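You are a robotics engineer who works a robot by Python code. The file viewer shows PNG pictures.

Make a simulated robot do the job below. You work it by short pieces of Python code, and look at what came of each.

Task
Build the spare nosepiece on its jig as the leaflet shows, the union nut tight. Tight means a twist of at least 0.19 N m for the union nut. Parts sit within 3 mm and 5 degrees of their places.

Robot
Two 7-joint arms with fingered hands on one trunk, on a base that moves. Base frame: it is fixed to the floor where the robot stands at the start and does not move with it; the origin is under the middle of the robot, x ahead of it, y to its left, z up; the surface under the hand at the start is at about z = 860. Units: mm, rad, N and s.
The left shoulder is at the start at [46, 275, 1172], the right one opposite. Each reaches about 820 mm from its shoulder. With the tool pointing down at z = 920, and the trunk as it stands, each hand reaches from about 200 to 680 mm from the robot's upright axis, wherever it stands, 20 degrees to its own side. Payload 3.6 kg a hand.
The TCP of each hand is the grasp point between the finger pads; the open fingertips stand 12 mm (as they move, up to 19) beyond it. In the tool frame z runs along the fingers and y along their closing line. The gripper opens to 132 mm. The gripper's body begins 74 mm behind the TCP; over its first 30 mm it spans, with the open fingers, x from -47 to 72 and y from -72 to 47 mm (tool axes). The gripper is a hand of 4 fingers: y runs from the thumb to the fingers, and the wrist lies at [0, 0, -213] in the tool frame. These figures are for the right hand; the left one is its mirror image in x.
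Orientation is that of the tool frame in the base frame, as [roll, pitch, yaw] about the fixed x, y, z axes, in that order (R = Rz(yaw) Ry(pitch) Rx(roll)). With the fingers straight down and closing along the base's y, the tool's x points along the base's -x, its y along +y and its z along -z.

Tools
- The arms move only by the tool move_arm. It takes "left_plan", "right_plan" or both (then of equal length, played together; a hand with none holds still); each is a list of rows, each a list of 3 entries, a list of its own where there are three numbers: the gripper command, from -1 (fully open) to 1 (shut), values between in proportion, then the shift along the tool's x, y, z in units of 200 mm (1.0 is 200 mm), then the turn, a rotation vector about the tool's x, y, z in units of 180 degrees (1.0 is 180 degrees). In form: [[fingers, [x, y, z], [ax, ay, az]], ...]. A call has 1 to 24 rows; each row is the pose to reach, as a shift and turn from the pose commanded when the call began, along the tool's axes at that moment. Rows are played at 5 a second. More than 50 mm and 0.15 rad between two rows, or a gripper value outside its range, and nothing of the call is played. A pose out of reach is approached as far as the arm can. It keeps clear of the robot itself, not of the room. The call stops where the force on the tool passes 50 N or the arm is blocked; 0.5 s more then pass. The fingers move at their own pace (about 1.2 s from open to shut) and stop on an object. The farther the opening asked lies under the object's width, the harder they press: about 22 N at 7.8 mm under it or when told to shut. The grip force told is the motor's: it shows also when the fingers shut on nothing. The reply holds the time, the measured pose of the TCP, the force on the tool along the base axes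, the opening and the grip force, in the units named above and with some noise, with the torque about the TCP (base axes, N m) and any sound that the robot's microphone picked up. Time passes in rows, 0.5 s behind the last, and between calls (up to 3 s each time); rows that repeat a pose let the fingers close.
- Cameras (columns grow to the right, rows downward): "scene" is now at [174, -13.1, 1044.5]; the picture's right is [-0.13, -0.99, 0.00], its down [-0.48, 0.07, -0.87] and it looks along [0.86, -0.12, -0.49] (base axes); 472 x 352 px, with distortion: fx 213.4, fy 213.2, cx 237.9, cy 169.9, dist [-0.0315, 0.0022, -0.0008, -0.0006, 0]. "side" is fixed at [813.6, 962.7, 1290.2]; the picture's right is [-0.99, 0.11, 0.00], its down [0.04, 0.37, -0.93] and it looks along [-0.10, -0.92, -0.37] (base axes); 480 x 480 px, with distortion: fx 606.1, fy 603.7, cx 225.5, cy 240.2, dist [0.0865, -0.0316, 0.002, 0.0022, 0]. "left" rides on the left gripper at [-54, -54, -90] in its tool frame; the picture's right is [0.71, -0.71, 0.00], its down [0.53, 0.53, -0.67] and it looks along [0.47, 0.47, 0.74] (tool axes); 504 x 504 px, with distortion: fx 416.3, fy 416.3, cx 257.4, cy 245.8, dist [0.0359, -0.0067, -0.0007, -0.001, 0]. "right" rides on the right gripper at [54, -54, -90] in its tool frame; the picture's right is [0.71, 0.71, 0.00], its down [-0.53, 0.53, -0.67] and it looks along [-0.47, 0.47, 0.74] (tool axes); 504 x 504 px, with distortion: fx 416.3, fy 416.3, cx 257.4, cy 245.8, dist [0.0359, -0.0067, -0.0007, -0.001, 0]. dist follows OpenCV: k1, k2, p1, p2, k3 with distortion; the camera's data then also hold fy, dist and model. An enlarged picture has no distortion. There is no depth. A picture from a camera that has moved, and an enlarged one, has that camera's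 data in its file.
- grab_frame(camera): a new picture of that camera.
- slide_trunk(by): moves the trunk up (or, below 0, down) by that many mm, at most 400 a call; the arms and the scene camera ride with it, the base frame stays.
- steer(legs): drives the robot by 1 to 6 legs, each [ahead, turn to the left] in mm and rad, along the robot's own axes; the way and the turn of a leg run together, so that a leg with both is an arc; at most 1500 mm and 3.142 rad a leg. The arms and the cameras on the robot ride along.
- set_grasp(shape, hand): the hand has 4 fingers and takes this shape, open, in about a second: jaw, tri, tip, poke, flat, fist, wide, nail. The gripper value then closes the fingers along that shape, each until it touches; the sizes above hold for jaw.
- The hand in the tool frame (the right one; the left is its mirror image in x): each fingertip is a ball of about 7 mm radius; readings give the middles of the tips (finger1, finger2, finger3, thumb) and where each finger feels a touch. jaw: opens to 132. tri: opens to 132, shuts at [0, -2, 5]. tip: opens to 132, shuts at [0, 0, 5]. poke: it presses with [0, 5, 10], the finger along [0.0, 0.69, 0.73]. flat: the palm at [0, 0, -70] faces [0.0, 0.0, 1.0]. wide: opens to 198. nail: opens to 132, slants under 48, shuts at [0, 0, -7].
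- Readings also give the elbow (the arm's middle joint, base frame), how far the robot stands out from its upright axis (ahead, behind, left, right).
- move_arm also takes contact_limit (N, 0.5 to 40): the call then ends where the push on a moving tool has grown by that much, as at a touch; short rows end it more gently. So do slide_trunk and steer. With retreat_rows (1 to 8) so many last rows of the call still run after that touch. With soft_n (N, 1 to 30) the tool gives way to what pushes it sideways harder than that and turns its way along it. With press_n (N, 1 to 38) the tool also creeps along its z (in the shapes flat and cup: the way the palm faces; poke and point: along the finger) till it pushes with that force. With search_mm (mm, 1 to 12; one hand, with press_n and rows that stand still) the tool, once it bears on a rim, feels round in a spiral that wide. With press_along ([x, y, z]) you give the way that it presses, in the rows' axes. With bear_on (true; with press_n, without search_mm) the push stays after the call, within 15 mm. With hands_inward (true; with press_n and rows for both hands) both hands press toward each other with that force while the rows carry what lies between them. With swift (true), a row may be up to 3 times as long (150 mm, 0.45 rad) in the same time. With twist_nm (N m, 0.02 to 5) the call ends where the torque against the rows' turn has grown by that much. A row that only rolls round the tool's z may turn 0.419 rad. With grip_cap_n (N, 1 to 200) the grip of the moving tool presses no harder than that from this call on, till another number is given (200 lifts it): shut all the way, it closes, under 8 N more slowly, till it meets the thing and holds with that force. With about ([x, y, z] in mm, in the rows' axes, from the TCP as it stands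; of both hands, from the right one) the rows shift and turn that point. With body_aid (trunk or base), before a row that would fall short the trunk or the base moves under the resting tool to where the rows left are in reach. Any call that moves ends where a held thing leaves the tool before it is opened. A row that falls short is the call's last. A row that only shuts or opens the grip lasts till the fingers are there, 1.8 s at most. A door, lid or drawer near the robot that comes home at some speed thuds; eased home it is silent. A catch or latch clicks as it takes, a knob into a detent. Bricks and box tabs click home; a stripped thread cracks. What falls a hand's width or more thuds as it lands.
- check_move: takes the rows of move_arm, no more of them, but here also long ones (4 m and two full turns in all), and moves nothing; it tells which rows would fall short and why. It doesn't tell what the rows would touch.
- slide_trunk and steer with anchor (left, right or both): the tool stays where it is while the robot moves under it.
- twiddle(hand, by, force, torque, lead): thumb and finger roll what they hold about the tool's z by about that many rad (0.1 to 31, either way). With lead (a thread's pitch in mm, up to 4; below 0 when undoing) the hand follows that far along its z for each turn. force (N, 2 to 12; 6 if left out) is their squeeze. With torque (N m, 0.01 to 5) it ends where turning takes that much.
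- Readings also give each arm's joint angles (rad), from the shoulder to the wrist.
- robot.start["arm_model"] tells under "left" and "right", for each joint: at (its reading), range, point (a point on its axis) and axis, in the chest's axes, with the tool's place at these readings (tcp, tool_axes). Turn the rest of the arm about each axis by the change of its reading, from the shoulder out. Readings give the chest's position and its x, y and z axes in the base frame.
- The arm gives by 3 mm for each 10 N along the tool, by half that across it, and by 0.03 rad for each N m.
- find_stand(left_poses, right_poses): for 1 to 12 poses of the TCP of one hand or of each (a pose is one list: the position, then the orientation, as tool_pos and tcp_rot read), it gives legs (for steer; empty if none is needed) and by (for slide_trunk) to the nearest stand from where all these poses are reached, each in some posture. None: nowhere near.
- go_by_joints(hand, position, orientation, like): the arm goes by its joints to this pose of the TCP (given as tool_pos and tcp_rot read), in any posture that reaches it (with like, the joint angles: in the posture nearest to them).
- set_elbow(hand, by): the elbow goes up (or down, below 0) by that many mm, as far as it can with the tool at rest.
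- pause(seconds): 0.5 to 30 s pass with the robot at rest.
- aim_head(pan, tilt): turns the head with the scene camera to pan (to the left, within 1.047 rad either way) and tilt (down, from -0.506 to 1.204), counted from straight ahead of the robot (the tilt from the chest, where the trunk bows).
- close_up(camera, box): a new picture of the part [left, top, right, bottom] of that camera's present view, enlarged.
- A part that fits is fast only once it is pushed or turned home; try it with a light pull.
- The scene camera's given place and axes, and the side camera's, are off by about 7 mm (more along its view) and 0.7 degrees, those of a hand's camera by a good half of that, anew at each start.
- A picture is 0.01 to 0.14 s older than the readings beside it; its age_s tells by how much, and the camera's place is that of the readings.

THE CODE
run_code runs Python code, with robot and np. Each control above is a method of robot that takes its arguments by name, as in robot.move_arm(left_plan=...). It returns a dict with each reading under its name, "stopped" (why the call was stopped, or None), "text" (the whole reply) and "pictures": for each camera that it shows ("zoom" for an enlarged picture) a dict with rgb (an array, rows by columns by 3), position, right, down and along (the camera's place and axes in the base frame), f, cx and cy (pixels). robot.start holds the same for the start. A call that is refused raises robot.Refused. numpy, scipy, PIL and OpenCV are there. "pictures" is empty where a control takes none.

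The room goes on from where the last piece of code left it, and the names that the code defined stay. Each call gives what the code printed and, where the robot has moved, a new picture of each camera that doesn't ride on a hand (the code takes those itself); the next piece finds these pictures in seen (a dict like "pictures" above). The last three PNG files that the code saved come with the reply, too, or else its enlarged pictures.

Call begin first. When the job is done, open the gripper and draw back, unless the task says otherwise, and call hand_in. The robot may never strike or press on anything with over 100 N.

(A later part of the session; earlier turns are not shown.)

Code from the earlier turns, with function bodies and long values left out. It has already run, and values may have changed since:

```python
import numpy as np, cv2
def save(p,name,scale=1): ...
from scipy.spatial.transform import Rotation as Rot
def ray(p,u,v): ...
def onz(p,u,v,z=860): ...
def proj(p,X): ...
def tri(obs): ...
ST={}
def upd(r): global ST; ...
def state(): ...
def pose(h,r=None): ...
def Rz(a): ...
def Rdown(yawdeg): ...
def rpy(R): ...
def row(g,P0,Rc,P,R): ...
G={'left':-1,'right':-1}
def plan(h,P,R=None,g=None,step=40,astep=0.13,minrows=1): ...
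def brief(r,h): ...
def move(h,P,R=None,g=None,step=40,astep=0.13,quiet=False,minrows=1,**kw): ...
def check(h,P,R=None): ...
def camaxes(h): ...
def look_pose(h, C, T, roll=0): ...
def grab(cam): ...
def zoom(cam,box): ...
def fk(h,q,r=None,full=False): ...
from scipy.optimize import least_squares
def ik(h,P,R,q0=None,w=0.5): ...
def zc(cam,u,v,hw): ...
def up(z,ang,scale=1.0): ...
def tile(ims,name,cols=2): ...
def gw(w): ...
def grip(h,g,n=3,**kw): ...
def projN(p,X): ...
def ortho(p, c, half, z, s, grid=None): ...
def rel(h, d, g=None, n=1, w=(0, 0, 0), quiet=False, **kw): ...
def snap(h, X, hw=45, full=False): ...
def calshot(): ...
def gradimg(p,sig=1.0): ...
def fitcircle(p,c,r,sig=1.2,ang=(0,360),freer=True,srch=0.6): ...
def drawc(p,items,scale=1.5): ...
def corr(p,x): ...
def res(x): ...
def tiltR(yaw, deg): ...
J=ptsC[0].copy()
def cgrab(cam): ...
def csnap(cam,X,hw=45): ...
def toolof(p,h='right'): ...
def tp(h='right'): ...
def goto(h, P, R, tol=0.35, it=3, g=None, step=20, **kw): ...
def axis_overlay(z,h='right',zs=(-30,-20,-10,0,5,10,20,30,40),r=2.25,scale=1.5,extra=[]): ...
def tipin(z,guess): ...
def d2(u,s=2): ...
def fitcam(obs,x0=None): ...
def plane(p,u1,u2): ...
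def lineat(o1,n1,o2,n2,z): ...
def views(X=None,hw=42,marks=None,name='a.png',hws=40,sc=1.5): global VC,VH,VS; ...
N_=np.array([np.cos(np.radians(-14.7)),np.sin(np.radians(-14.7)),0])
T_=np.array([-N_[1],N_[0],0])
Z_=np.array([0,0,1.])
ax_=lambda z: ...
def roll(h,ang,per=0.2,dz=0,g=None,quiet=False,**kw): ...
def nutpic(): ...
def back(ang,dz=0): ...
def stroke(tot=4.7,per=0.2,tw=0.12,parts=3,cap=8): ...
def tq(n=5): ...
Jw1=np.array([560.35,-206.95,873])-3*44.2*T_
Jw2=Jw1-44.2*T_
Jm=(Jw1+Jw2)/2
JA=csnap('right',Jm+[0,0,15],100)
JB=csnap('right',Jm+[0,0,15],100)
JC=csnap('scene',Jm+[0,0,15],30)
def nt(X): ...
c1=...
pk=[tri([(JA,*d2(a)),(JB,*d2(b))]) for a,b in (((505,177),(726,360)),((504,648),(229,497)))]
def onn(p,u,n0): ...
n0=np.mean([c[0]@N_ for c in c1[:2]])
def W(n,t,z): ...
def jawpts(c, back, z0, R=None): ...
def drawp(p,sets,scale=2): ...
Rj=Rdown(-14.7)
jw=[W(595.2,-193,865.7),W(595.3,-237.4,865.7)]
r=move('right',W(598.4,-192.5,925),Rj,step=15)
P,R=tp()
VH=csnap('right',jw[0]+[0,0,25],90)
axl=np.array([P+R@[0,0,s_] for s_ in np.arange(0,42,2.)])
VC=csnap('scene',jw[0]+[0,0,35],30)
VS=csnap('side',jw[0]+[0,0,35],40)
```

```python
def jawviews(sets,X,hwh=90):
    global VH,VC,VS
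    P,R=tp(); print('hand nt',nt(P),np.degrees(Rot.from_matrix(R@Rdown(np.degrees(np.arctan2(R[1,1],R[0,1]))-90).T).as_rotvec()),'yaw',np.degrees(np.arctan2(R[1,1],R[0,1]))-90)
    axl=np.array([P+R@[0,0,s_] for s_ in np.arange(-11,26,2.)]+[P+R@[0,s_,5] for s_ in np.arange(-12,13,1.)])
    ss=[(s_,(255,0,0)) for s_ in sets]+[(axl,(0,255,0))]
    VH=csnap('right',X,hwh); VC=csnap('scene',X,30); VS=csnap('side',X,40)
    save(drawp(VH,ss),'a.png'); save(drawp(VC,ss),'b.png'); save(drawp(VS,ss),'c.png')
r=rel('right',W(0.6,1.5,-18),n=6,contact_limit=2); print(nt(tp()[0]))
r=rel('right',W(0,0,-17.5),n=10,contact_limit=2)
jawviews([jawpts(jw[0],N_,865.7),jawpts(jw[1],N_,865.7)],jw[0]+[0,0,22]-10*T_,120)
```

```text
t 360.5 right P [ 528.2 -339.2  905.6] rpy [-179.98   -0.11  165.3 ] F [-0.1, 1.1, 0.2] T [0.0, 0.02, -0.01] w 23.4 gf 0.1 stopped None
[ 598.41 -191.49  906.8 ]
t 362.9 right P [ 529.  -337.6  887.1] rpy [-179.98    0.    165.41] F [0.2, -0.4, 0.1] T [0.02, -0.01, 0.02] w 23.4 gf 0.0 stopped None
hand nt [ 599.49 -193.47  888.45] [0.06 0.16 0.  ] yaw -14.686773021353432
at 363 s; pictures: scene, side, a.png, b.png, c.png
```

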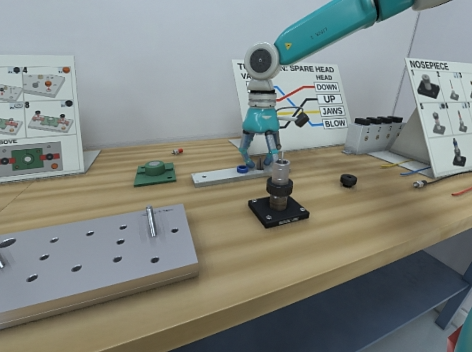

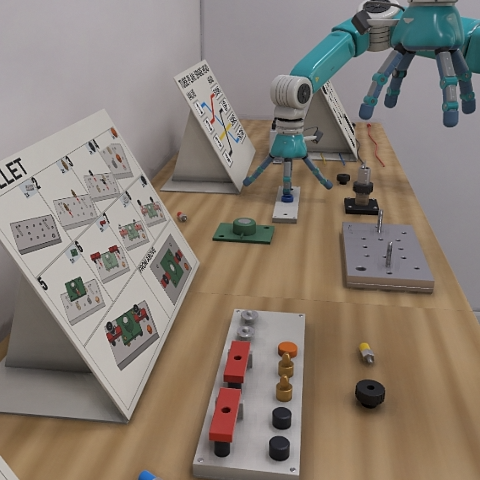

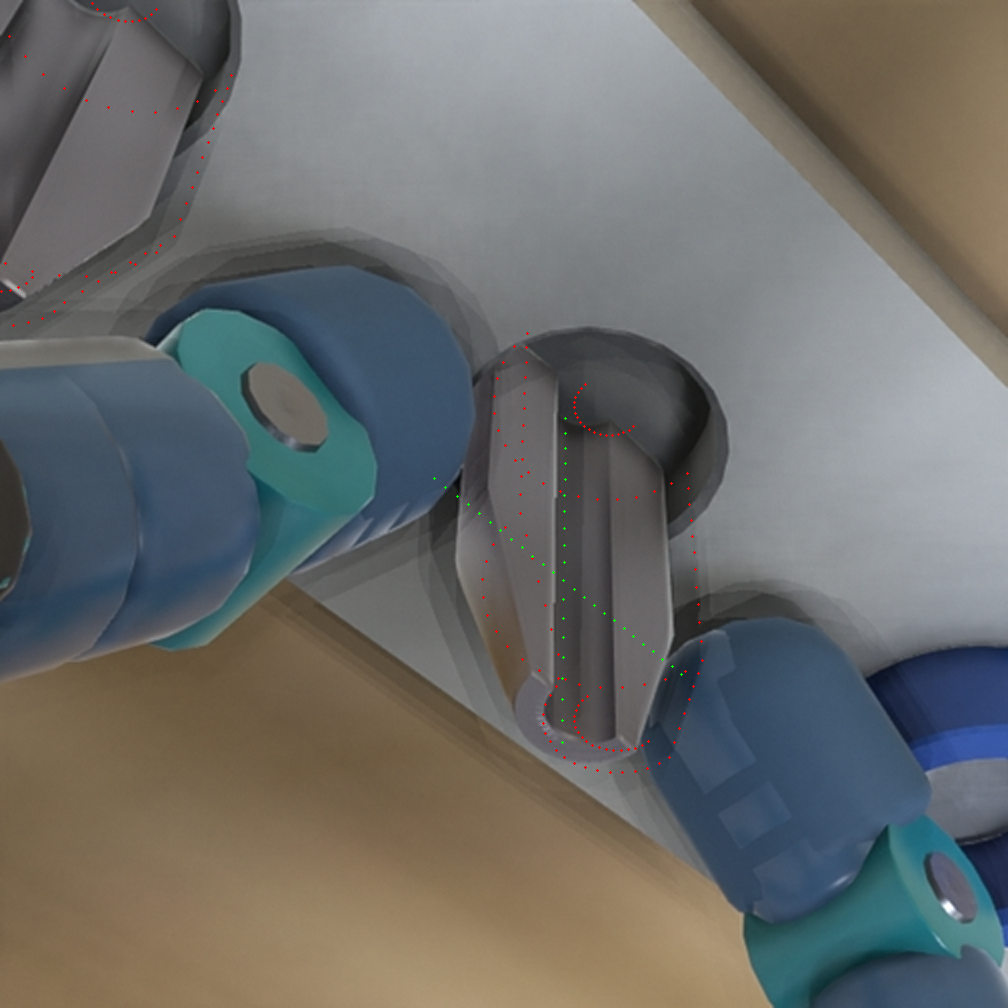

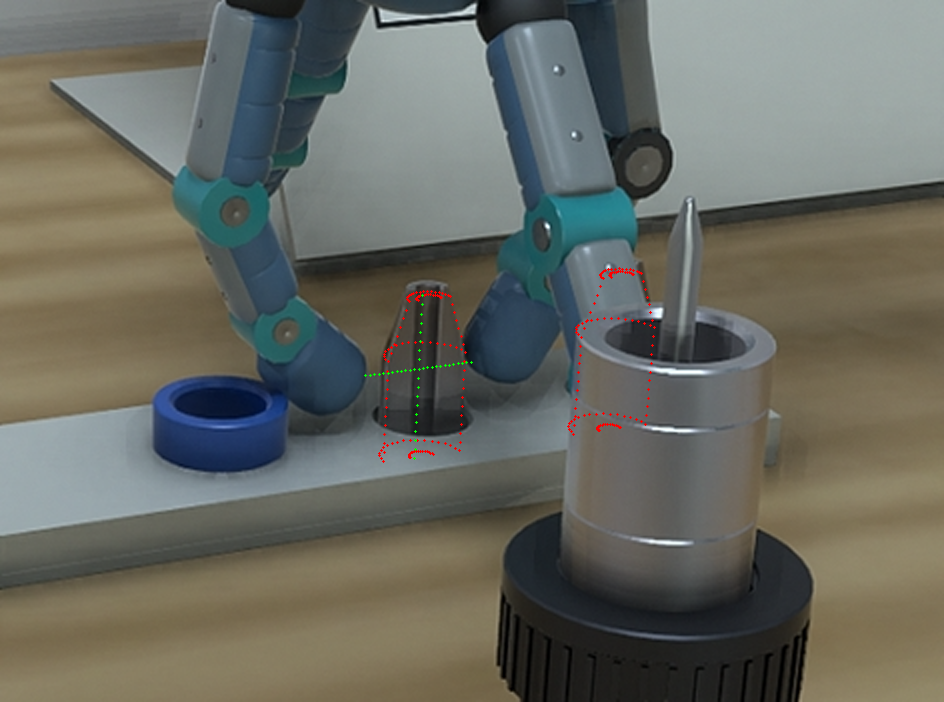

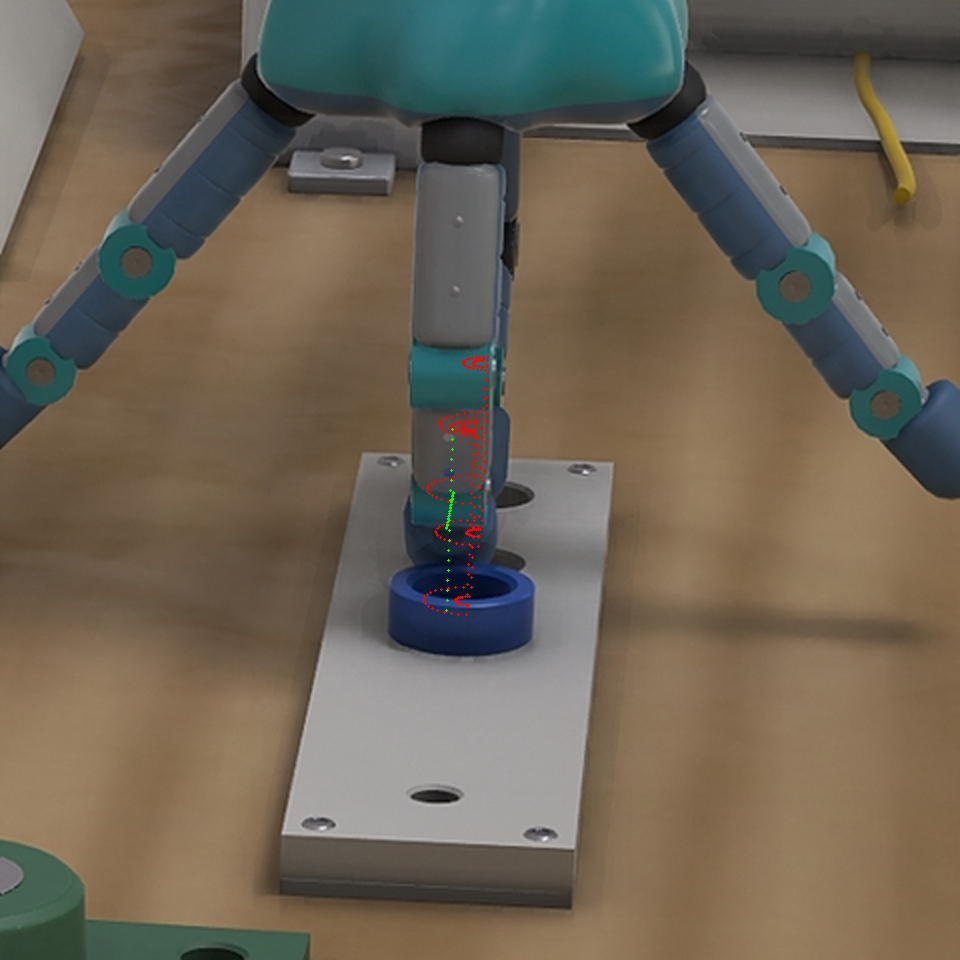

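```python
# jaw model points: (side s, height): s>0 is cross(Z,back)
JM={'topO+':(4.55,34.5),'topO-':(-4.55,34.5),'topI+':(2.65,34.5),'topI-':(-2.65,34.5),'sh+':(8.7,22),'sh-':(-8.7,22),'botO+':(8.7,0),'botO-':(-8.7,0),'botI+':(2.65,0),'botI-':(-2.65,0)}
def fitjaw(obs,c0,back,sig=(3,3,.8),rsig=(0.01,0.01,0.01)):
    back=np.array(back,float); s_=np.cross(Z_,back)
    def pts(x,key):
        a,hh=JM[key]; return c0+x[:3]+18*Z_+Rot.from_rotvec(x[3:]).apply(a*s_+(hh-18)*Z_)
    def f(x): return np.r_[np.concatenate([(proj(p_,pts(x,k))-d2(u))/1.2 for p_,k,u in obs]),x[:3]/sig,x[3:]/rsig]
    o=least_squares(f,np.zeros(6),x_scale=[1,1,1,.02,.02,.02]); print('res',o.fun[:-6].round(1))
    return c0+o.x[:3],o.x[3:]
ob=[(VH,'topO-',(531,672)),(VH,'topO+',(636,749)),(VH,'botI-',(558,378)),(VH,'botI+',(609,425)),(VH,'botO+',(663,472)),(VH,'sh+',(672,640)),(VH,'sh-',(489,482))]
c,w=fitjaw(ob,jw[0],N_); P,R=tp(); print('hand - jaw (n,t,z)',nt(P-c),np.degrees(w))
```

```text
res [-0.2 -4.1 -0.  -1.8  0.5 -1.2 -0.3 -2.3 -0.3 -1.7  0.6  4.6 -0.2  6.3]
hand - jaw (n,t,z) [ 3.79  1.84 22.32] [ 0.73 -0.81 -0.59]
at 363 s; pictures: none, as the robot has not moved
```

```python
G['right']=1
Rc=pose('right')[1]; d=Rc.T@W(-0.3,-1.3,0.3)/200
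rows=[[1.0,[float(x) for x in d],[0,0,0]]]*8
r=upd(robot.move_arm(right_plan=rows,grip_cap_n=4)); brief(r,'right'); print(r.get('right_touch'),r['right_fingertips'],r['right_mean force'])
jawviews([jawpts(jw[0],N_,865.7)],jw[0]+[0,0,22]-10*T_,120)
```

```text
t 365.0 right P [ 530.  -340.   888.4] rpy [-179.98    0.    165.41] F [-0.5, 0.0, -0.5] T [-0.01, -0.01, -0.05] w 12.2 gf 4.3 stopped None
[None, [2.0, 8.6, 5.7], None, [2.9, -8.0, 4.7]] [[84.7, -0.4, -1.0], [-0.6, 13.6, 4.8], [-83.9, -0.8, 0.3], [0.1, -12.3, 4.8]] [0.02, 0.12, -0.04]
hand nt [ 598.58 -193.95  890.34] [0.02 0.06 0.  ] yaw -14.746030092330443
at 365 s; pictures: scene, side, a.png, b.png, c.png
```

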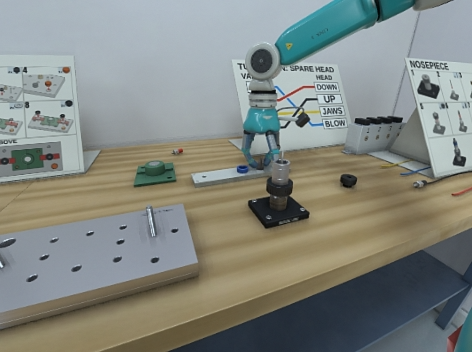

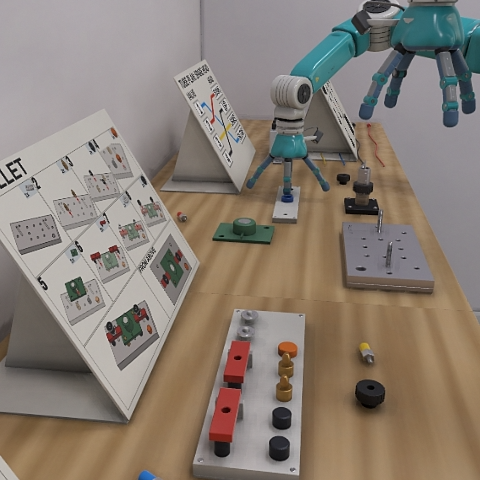

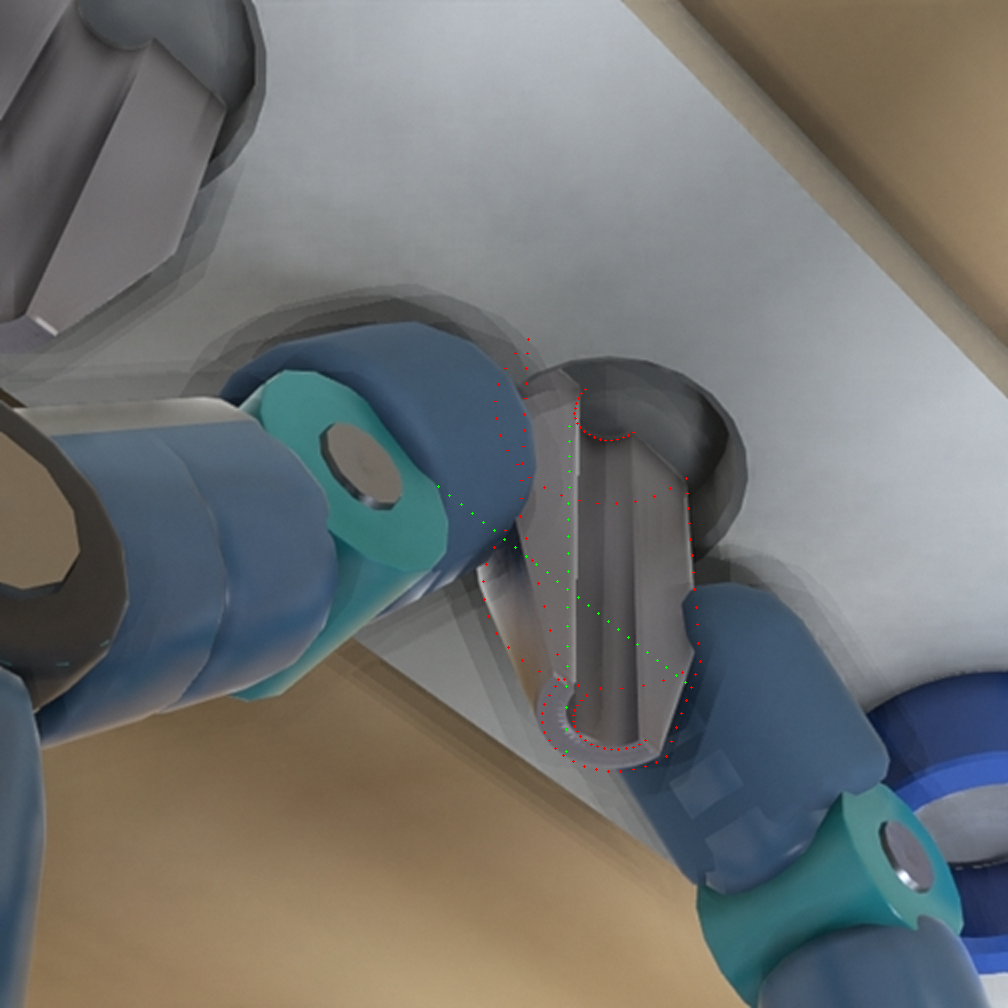

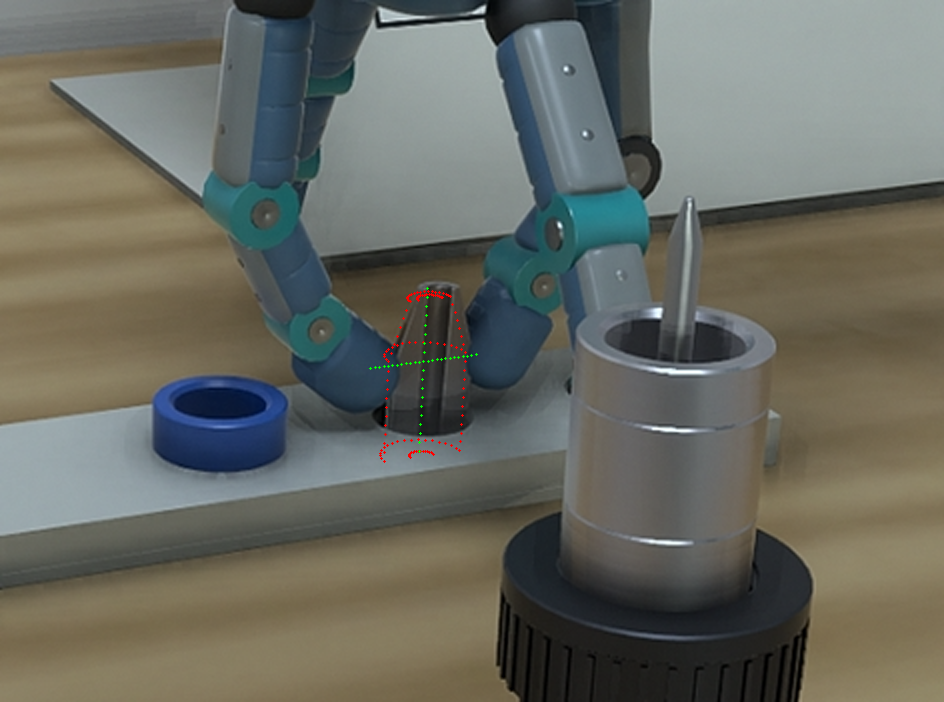

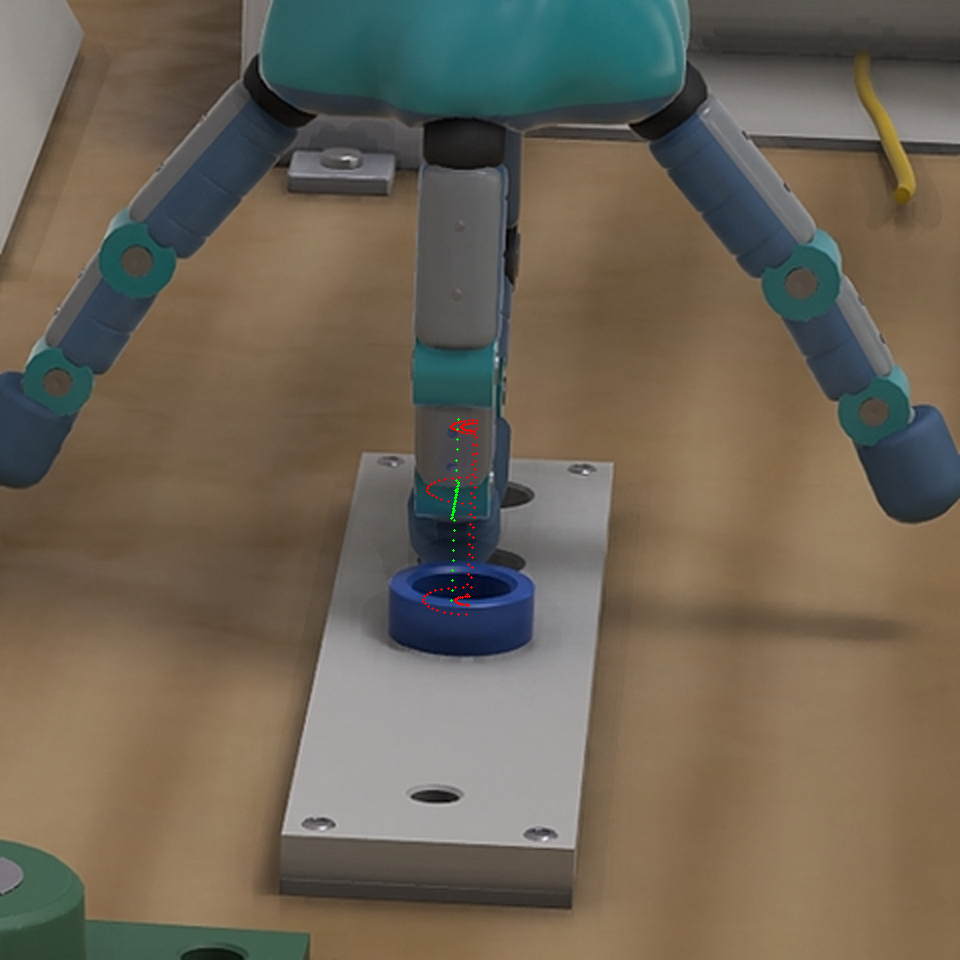

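```python
r=rel('right',12*Z_,n=6,contact_limit=4)
r=rel('right',30*Z_,n=5); print(r.get('right_touch'),r['right_fingertips'])
P,R=tp(); c0=P+W(-3.4,0.5,-24)
jawviews([jawpts(c0,N_,c0[2])],c0+[0,0,17],90)
```

```text
t 366.6 right P [ 529.5 -339.6  900.2] rpy [-179.98    0.    165.41] F [0.4, 0.8, 0.3] T [0.01, 0.02, 0.0] w 12.7 gf 4.1 stopped None
t 368.3 right P [ 530.  -338.   930.8] rpy [-179.98    0.    165.41] F [-0.2, -0.5, -0.3] T [0.01, 0.02, 0.04] w 12.7 gf 4.5 stopped None
[None, [2.0, 8.6, 5.4], None, [1.6, -8.9, 5.5]] [[82.9, -0.1, -0.9], [-0.6, 13.6, 4.8], [-82.3, 0.0, -0.5], [-0.4, -12.4, 4.3]]
hand nt [ 598.38 -192.7   932.15] [0.03 0.06 0.  ] yaw -14.626681171071937
at 368 s; pictures: scene, side, a.png, b.png, c.png
```

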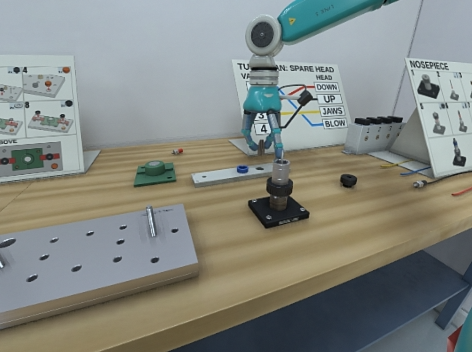

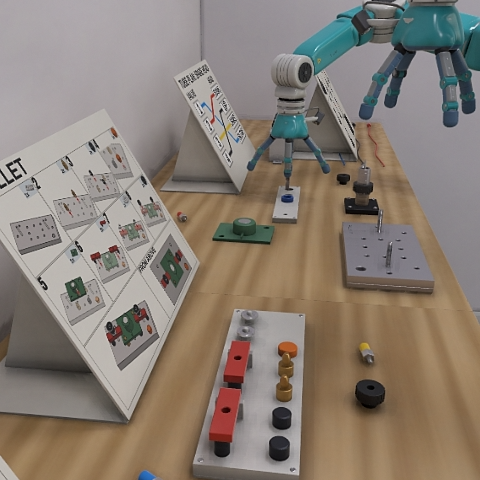

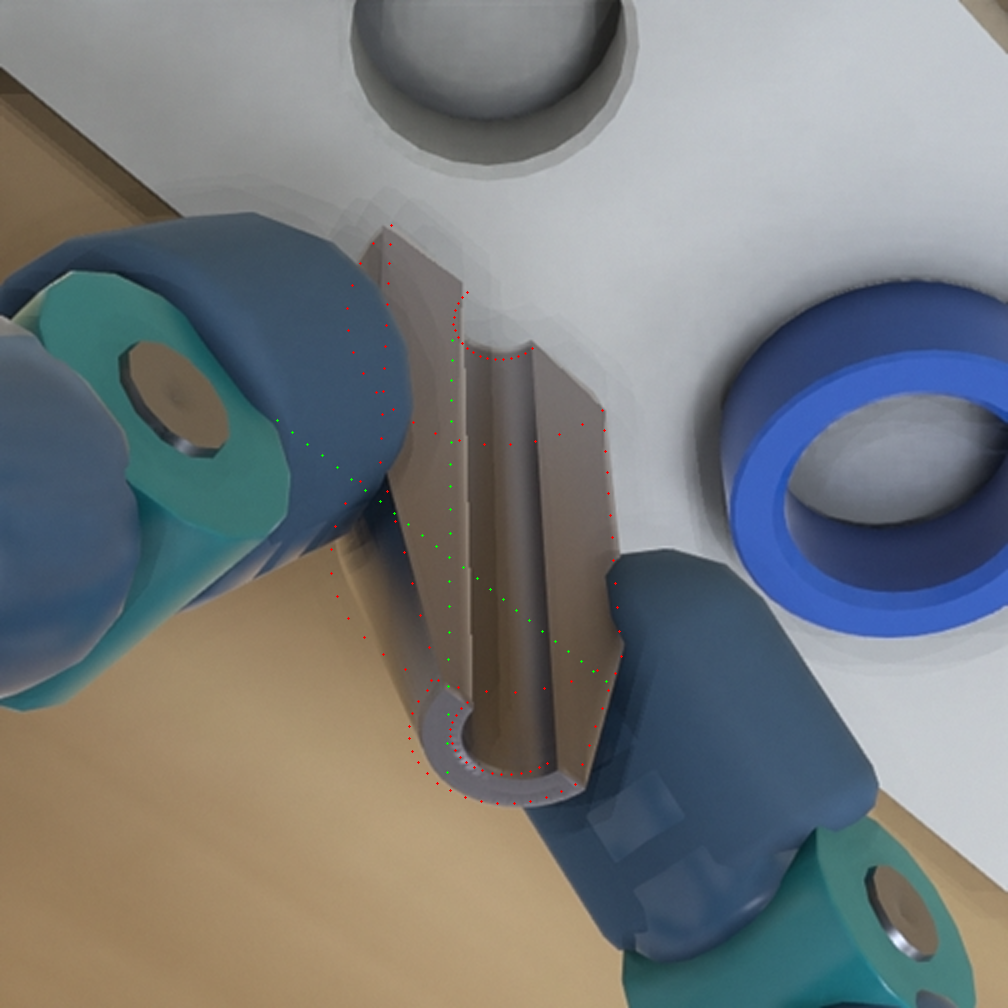

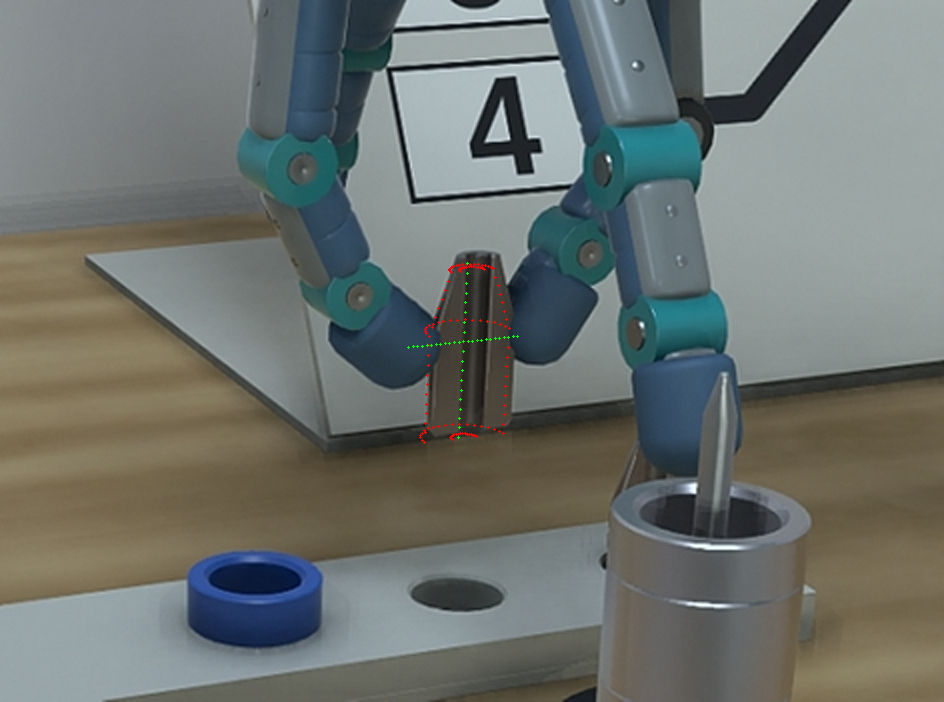

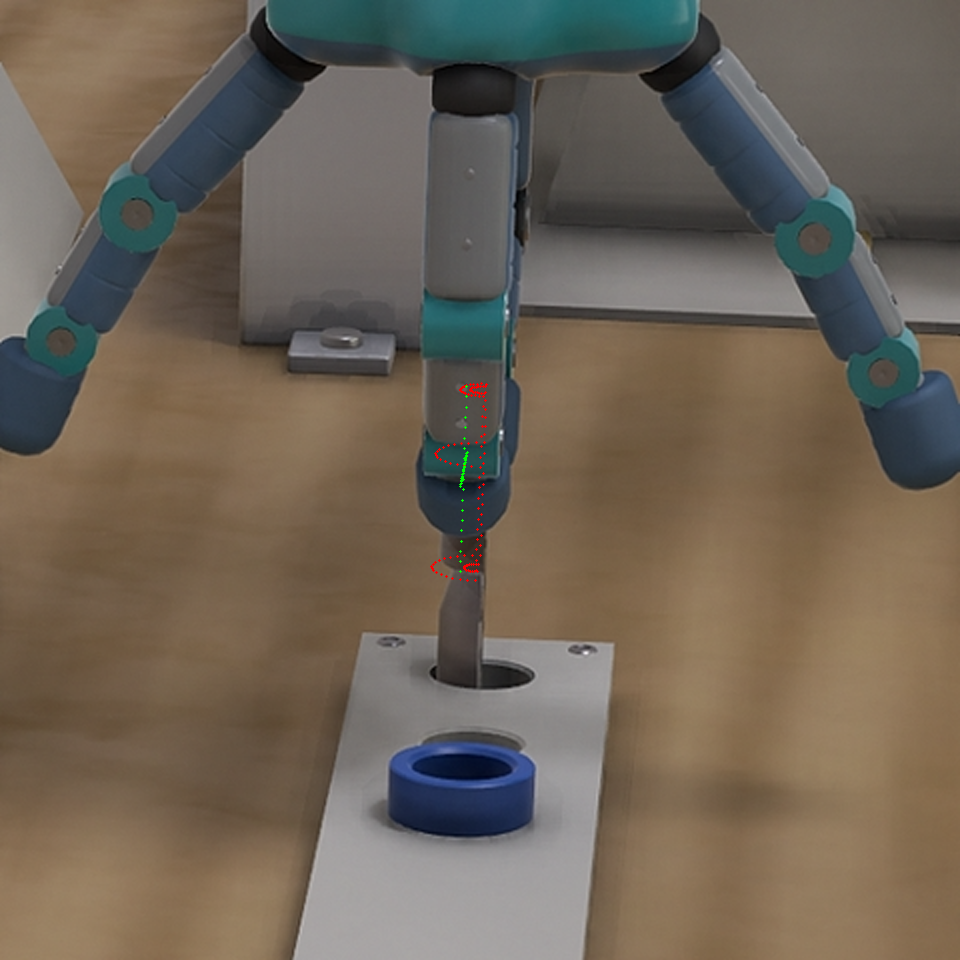

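```python
Ra=Rdown(255.3)
r=move('right',W(560,-185,1020),Rj,step=20,quiet=True)
r=move('right',W(520,-175,1020),Rdown(120),step=20,quiet=True)
r=move('right',W(480,-165,1020),Ra,step=20,quiet=True)
r=move('right',ax_(1020)-4*T_,Ra,step=15,quiet=True)
P,R=tp(); r=rel('right',ax_(1003)-4*T_-P,n=5,w=np.degrees(Rot.from_matrix(Ra@R.T).as_rotvec()),contact_limit=2); print(r.get('right_touch'),r['right_fingertips'],r['right_joint angles'])
P,R=tp(); c0=P+3.4*T_-24*Z_
def ring(c,r,n=48): a=np.linspace(0,2*np.pi,n,endpoint=False); return np.array(c)+r*np.c_[np.cos(a),np.sin(a),0*a]
sleeveM=np.r_[ring(ax_(953.5),10),ring(ax_(953.5),12.3),ring(ax_(973),.5,8)]
jawviews([jawpts(c0,-T_,c0[2]),sleeveM],ax_(982),110)
```

```text
t 380.7 right P [ 383.7 -258.7 1002.1] rpy [-179.85    0.29   75.06] F [-0.8, 0.4, -0.2] T [0.01, -0.03, -0.03] w 12.7 gf 4.0 stopped None
[None, [1.1, 8.4, 5.1], None, [2.5, -8.0, 4.4]] [[82.9, -0.1, -0.9], [-0.6, 13.6, 4.8], [-82.3, 0.0, -0.5], [-0.4, -12.4, 4.3]] [1.576, 1.6, -1.452, 2.339, -1.354, 1.389, -1.71]
hand nt [ 436.35 -152.36 1002.66] [-0.24  0.18  0.  ] yaw -104.8199713181653
at 381 s; pictures: scene, side, a.png, b.png, c.png
```

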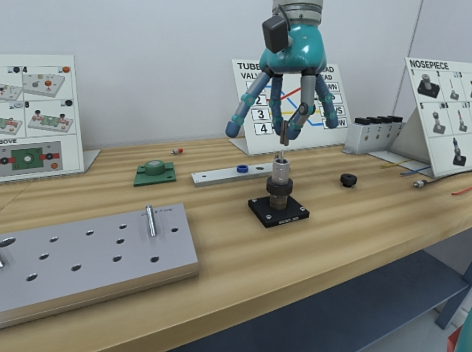

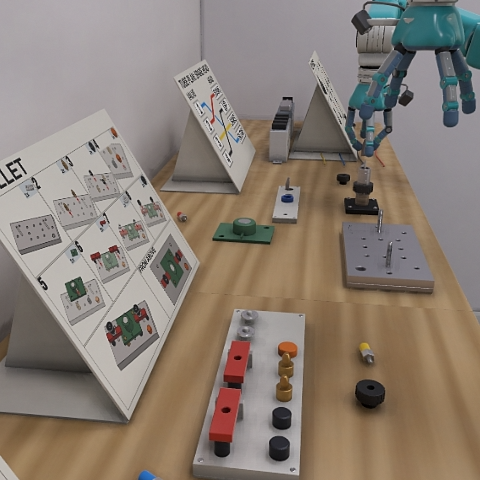

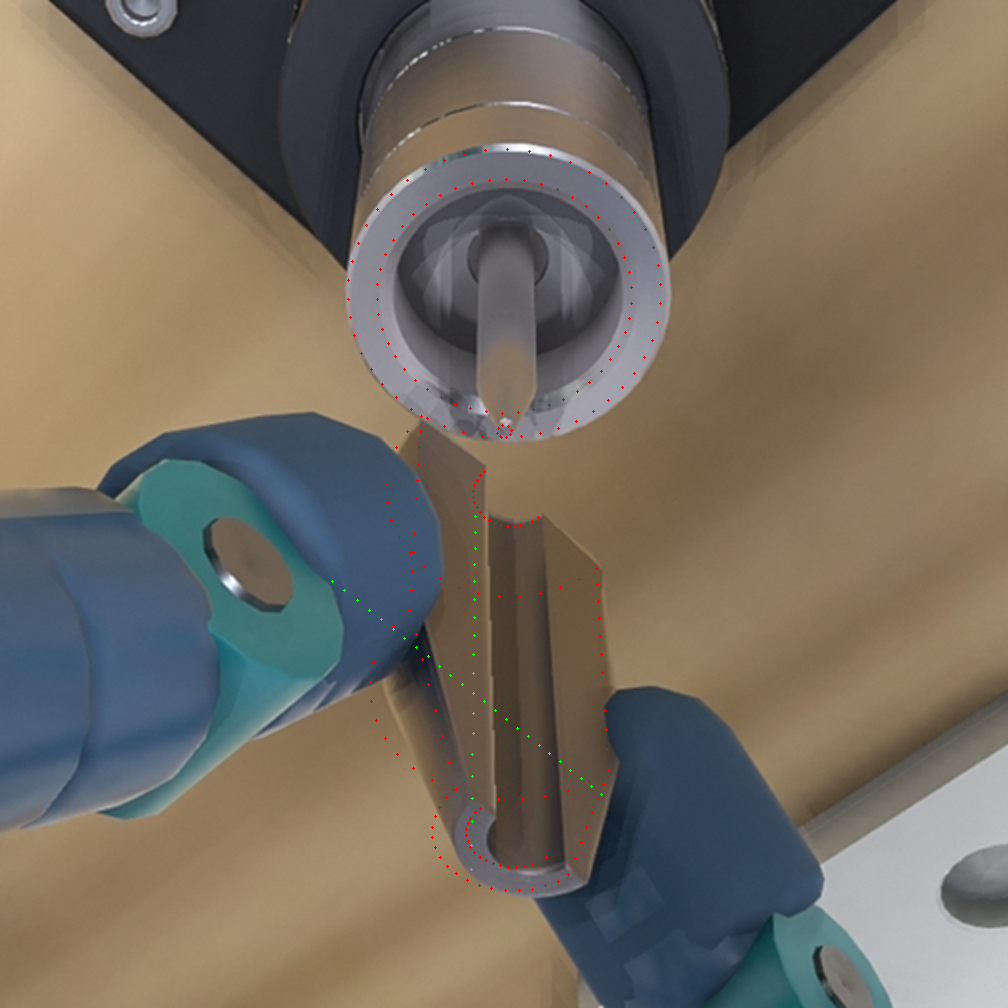

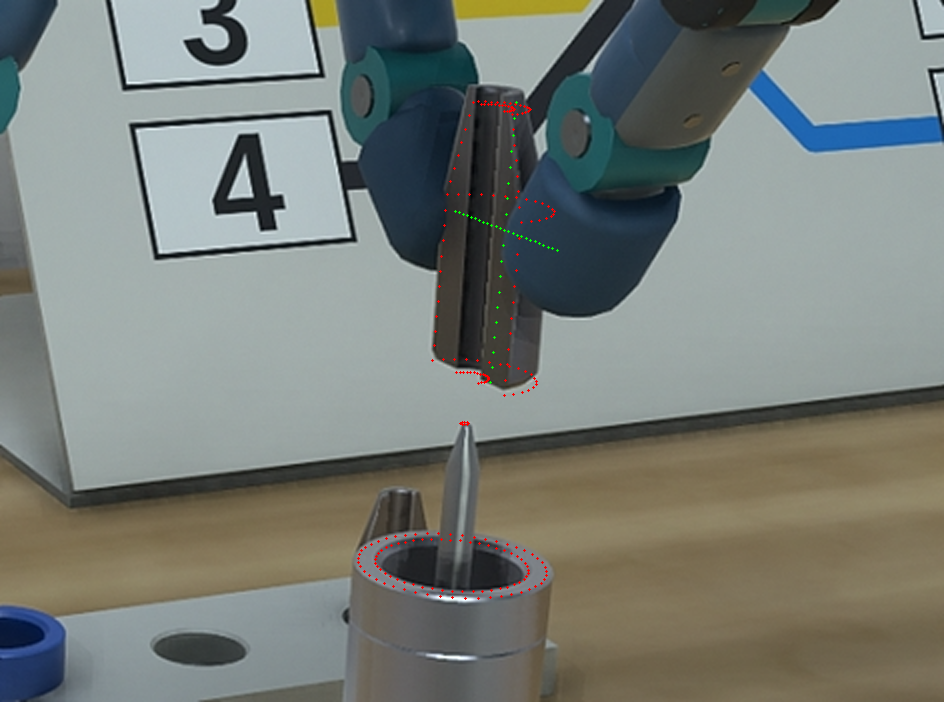

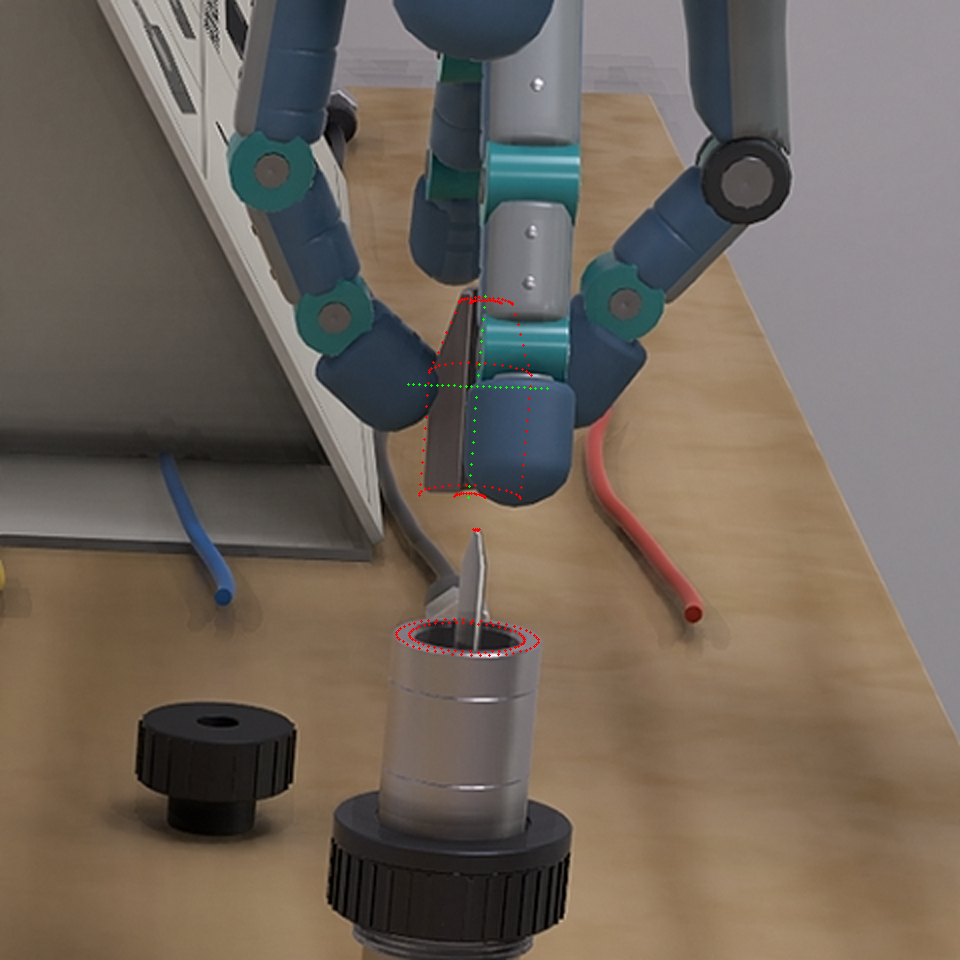

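```python
def fitjaw2(obs,c0,back,free=True):
    back=np.array(back,float); s_=np.cross(Z_,back)
    def model(m): return {'topO':(m[0],m[1]),'topI':(m[2],m[1]),'sh':(m[3],m[4]),'botO':(m[3],0),'botI':(m[2],0)}
    def pts(x,key):
        a,hh=model(x[6:11])[key[:-1]]; a*=1 if key[-1]=='+' else -1
        return c0+x[:3]+Rot.from_rotvec(x[3:6]).apply(a*s_+hh*Z_)
    cams=[]
    for p_,k,u in obs:
        if not any(p_ is c for c in cams): cams.append(p_)
    def f(x):
        o=[]
        for p_,k,u in obs:
            i=[p_ is c for c in cams].index(True)
            o+=list((proj(p_,pts(x,k)+x[11+3*i:14+3*i])-d2(u))/1.0)
        return np.r_[o,x[:3]/4,x[3:6]/.1,(x[6:11]-MJ)/(1. if free else .03),x[11:14]/.4,x[14:]/.4]
    o=least_squares(f,np.r_[np.zeros(6),MJ,np.zeros(3*len(cams))],x_scale=np.r_[1,1,1,.02,.02,.02,np.ones(5+3*len(cams))]); print('res',o.fun[:2*len(obs)].round(1))
    sd=np.sqrt(np.diag(np.linalg.inv(o.jac.T@o.jac)))
    print('bottom centre nt',nt(c0+o.x[:3]),'in cam0',nt(c0+o.x[:3]+o.x[11:14]),'rot about n,t,z',np.degrees(nt(o.x[3:6])),'sd',sd[:3],np.degrees(sd[3:6]),'model',o.x[6:11])
    return c0+o.x[:3]+o.x[11:14],o.x[3:6],o.x[6:11]
MJ=np.array([4.55,35,2.65,8.7,22.])
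ob=[(VH,k,u) for k,u in (('botO-',(421,423)),('botI-',(485,466)),('botI+',(543,513)),('botO+',(602,568)),('sh+',(618,765)),('topO+',(588,881)),('topI+',(566,867)),('topO-',(472,799)),('topI-',(496,815)))]
ob+=[(VC,'botO+',(433,358)),(VC,'topO+',(468,86)),(VC,'sh+',(444,190)),(VS,'botO+',(424,489)),(VS,'sh+',(431,367)),(VS,'topO+',(464,292))]
cj,wj,m=fitjaw2(ob,c0,-T_)
sc_,sr_,_=fitcircle(VH,ax_(953.5),12.3,srch=1.0); print('sleeve',nt(sc_),sr_,nt(J))
```

```text
res [ 0.8 -2.2 -0.   2.  -0.4  2.  -1.1 -1.7  1.5 -0.4 -0.3  0.2  0.  -0.3 -0.   0.2 -0.7  0.3  0.2 -0.8 -0.2  0.8 -0.3 -0.3 -0.5  0.6  1.   0.1 -0.5
 -0.3]
bottom centre nt [ 435.93 -148.66  979.51] in cam0 [ 436.09 -148.46  979.42] rot about n,t,z [-1.6   0.18  1.62] sd [0.29 0.4  0.38] [0.37 0.25 0.51] model [ 4.46 35.68  2.76  8.54 22.12]
sleeve [ 435.06 -147.96  953.5 ] 12.785417357401515 [ 434.85 -148.19  912.1 ]
at 381 s; pictures: none, as the robot has not moved
```

```python
MJ=np.array([4.46,35.7,2.76,8.54,22.1])
def jawpts(c,back,z0=None,w=np.zeros(3)):
    back=np.array(back,float); s_=np.cross(Z_,back); a=np.linspace(-np.pi/2,np.pi/2,19); pts=[]
    rt_,H_,ri,ro,hs=MJ
    for zz,rr in ((0,ro),(hs,ro),(H_,rt_),(H_,ri),(0,ri)):
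        pts+= [rr*(np.cos(x)*back+np.sin(x)*s_)+zz*Z_ for x in a]
    for sg in (-1,1):
        pts+=[sg*ro*s_+zz*Z_ for zz in np.linspace(0,hs,12)]+[sg*(ro-(ro-rt_)*f)*s_+(hs+(H_-hs)*f)*Z_ for f in np.linspace(0,1,8)]
    return Rot.from_rotvec(w).apply(np.array(pts))+np.array([c[0],c[1],c[2] if z0 is None else z0])
r=rel('right',W(-1.1,-0.6,-2),n=3,w=W(1.6,-0.2,-1.6),quiet=True)
r=rel('right',W(0,0,-21.5),n=14,contact_limit=2); print(r.get('right_touch'))
P,R=tp()
jawviews([jawpts(ax_(P[2]-23.2)-0.25*T_,-T_),sleeveM],ax_(968),90)
```

```text
t 384.9 right P [ 382.4 -257.6  978.7] rpy [179.79  -1.2   73.63] F [-0.4, -0.7, -0.6] T [0.0, -0.01, 0.0] w 13.3 gf 3.9 stopped None
[None, [1.6, 7.6, 5.0], None, [2.2, -8.3, 5.6]]
hand nt [ 435.01 -152.63  979.11] [ 1.21 -0.61  0.  ] yaw -106.21954364177726
at 385 s; pictures: scene, side, a.png, b.png, c.png
```

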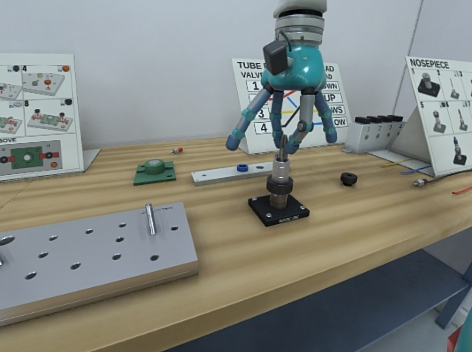

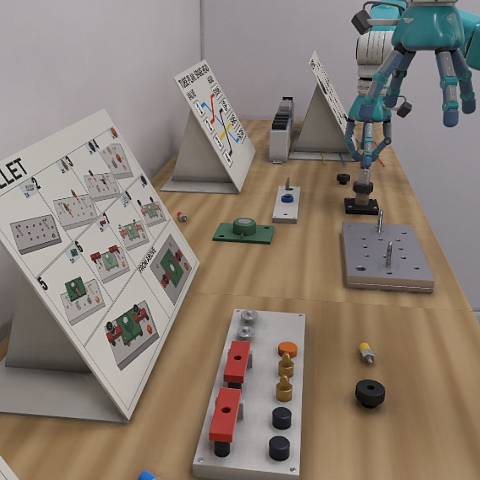

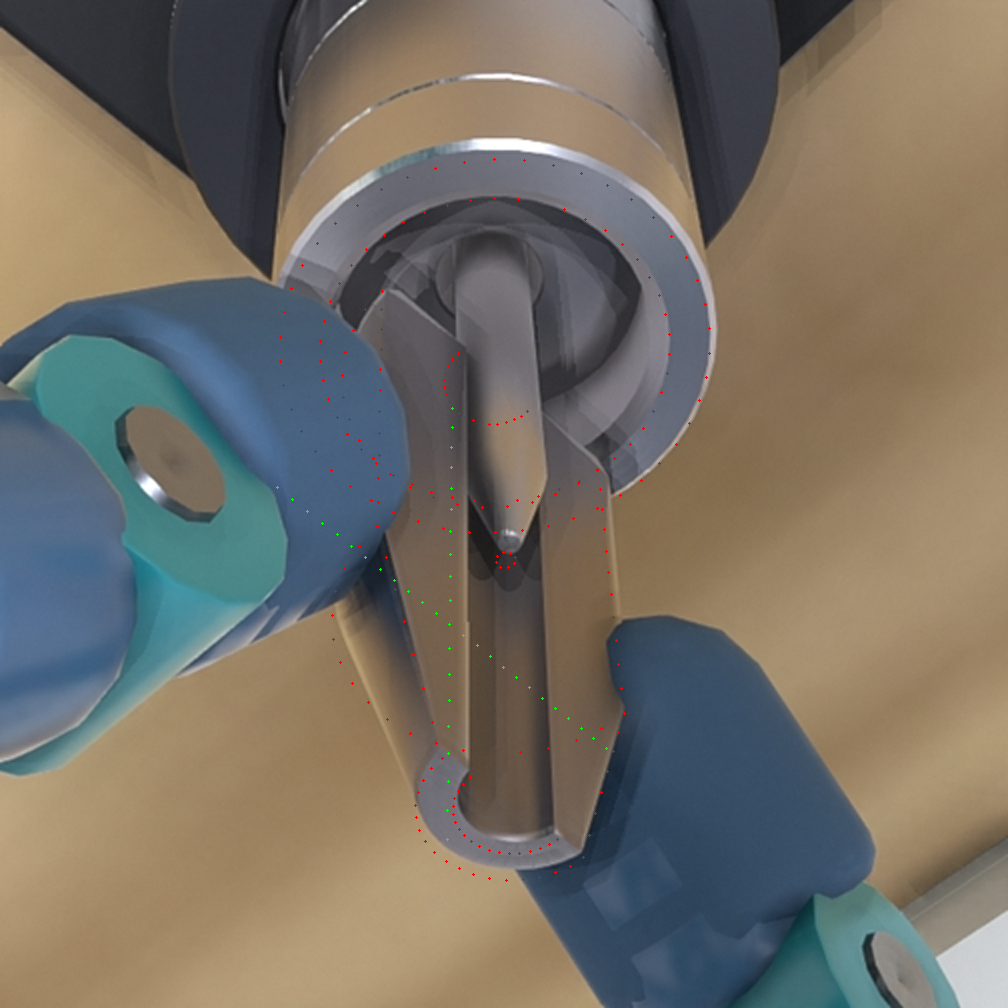

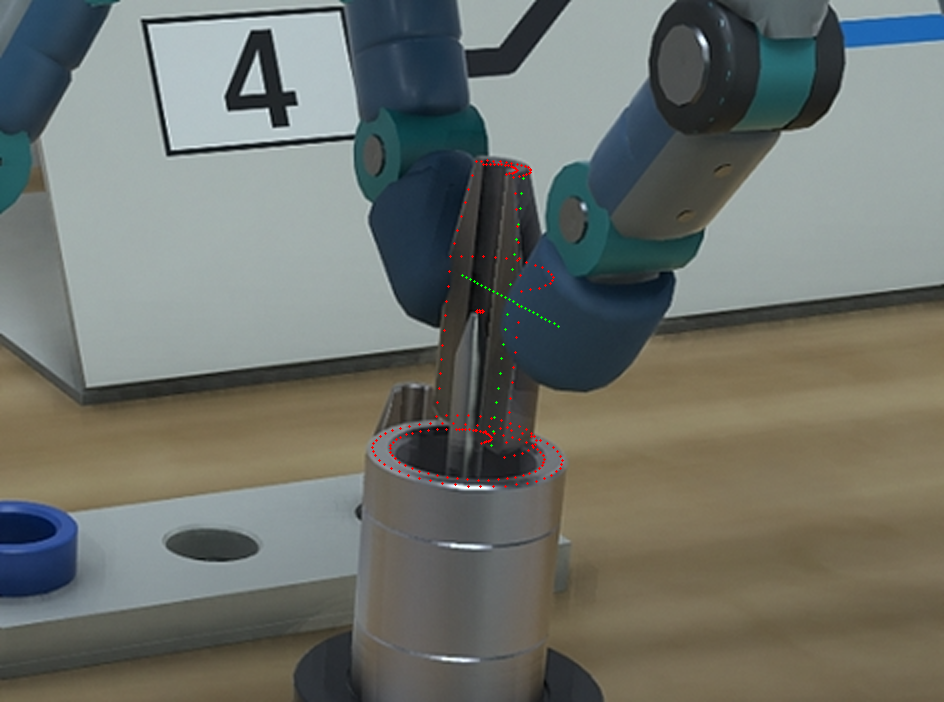

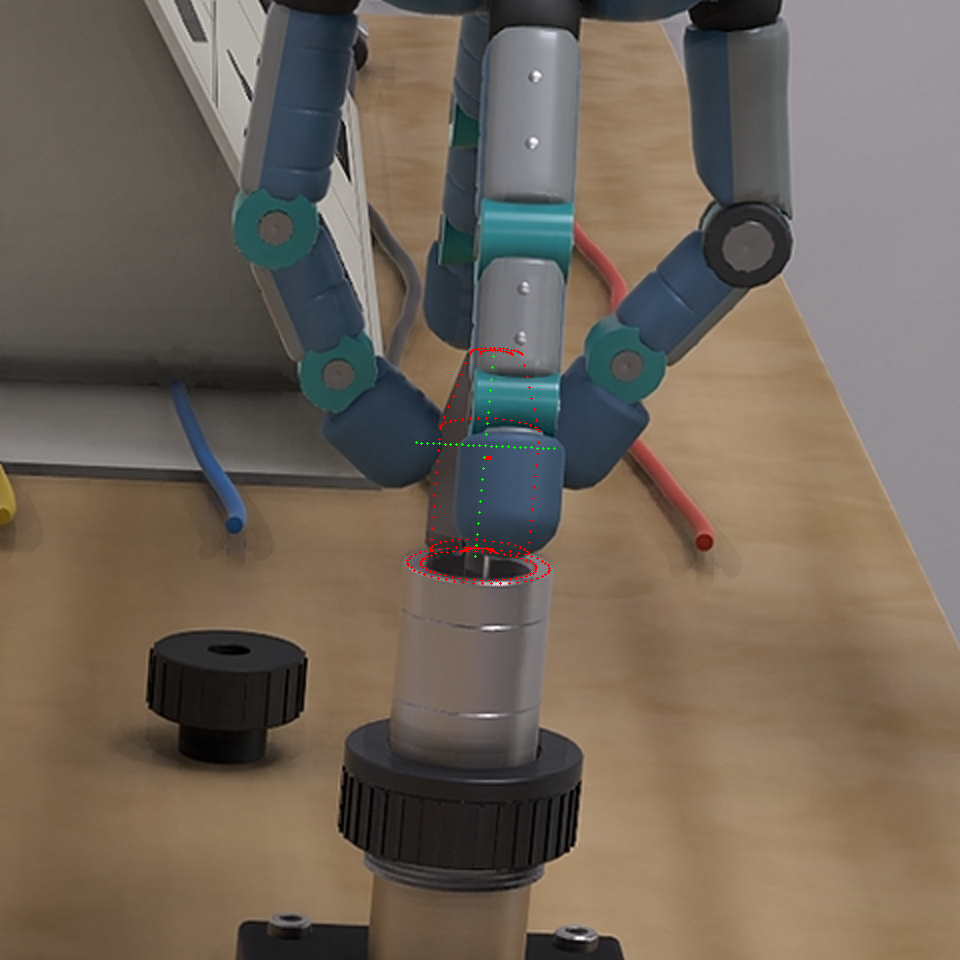

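```python
r=rel('right',W(-0.4,0.4,-0.5),n=1,quiet=True)
r=rel('right',W(0,0,-13),n=18,contact_limit=2); print(r.get('right_touch'))
r=state(); print(r['right_mean force']); P,R=tp()
jawviews([jawpts(ax_(P[2]-23.2)-0.25*T_,-T_),sleeveM],ax_(964),90)
```

```text
t 389.3 right P [ 382.9 -258.3  967.3] rpy [179.79  -1.2   73.63] F [0.5, -0.3, 1.6] T [-0.01, -0.02, 0.02] w 12.6 gf 4.4 stopped stopped in row 16 (right hand): the force on the tool changed by as much as was asked; the commanded pose now lies on the row's line, as far along as the tool got
[None, [0.4, 8.0, 4.7], None, [1.9, -7.8, 5.3]]
[0.23, -0.16, 1.4]
hand nt [ 435.03 -152.7   968.75] [ 1.26 -0.62  0.  ] yaw -106.3034399017472
at 390 s; pictures: scene, side, a.png, b.png, c.png
```

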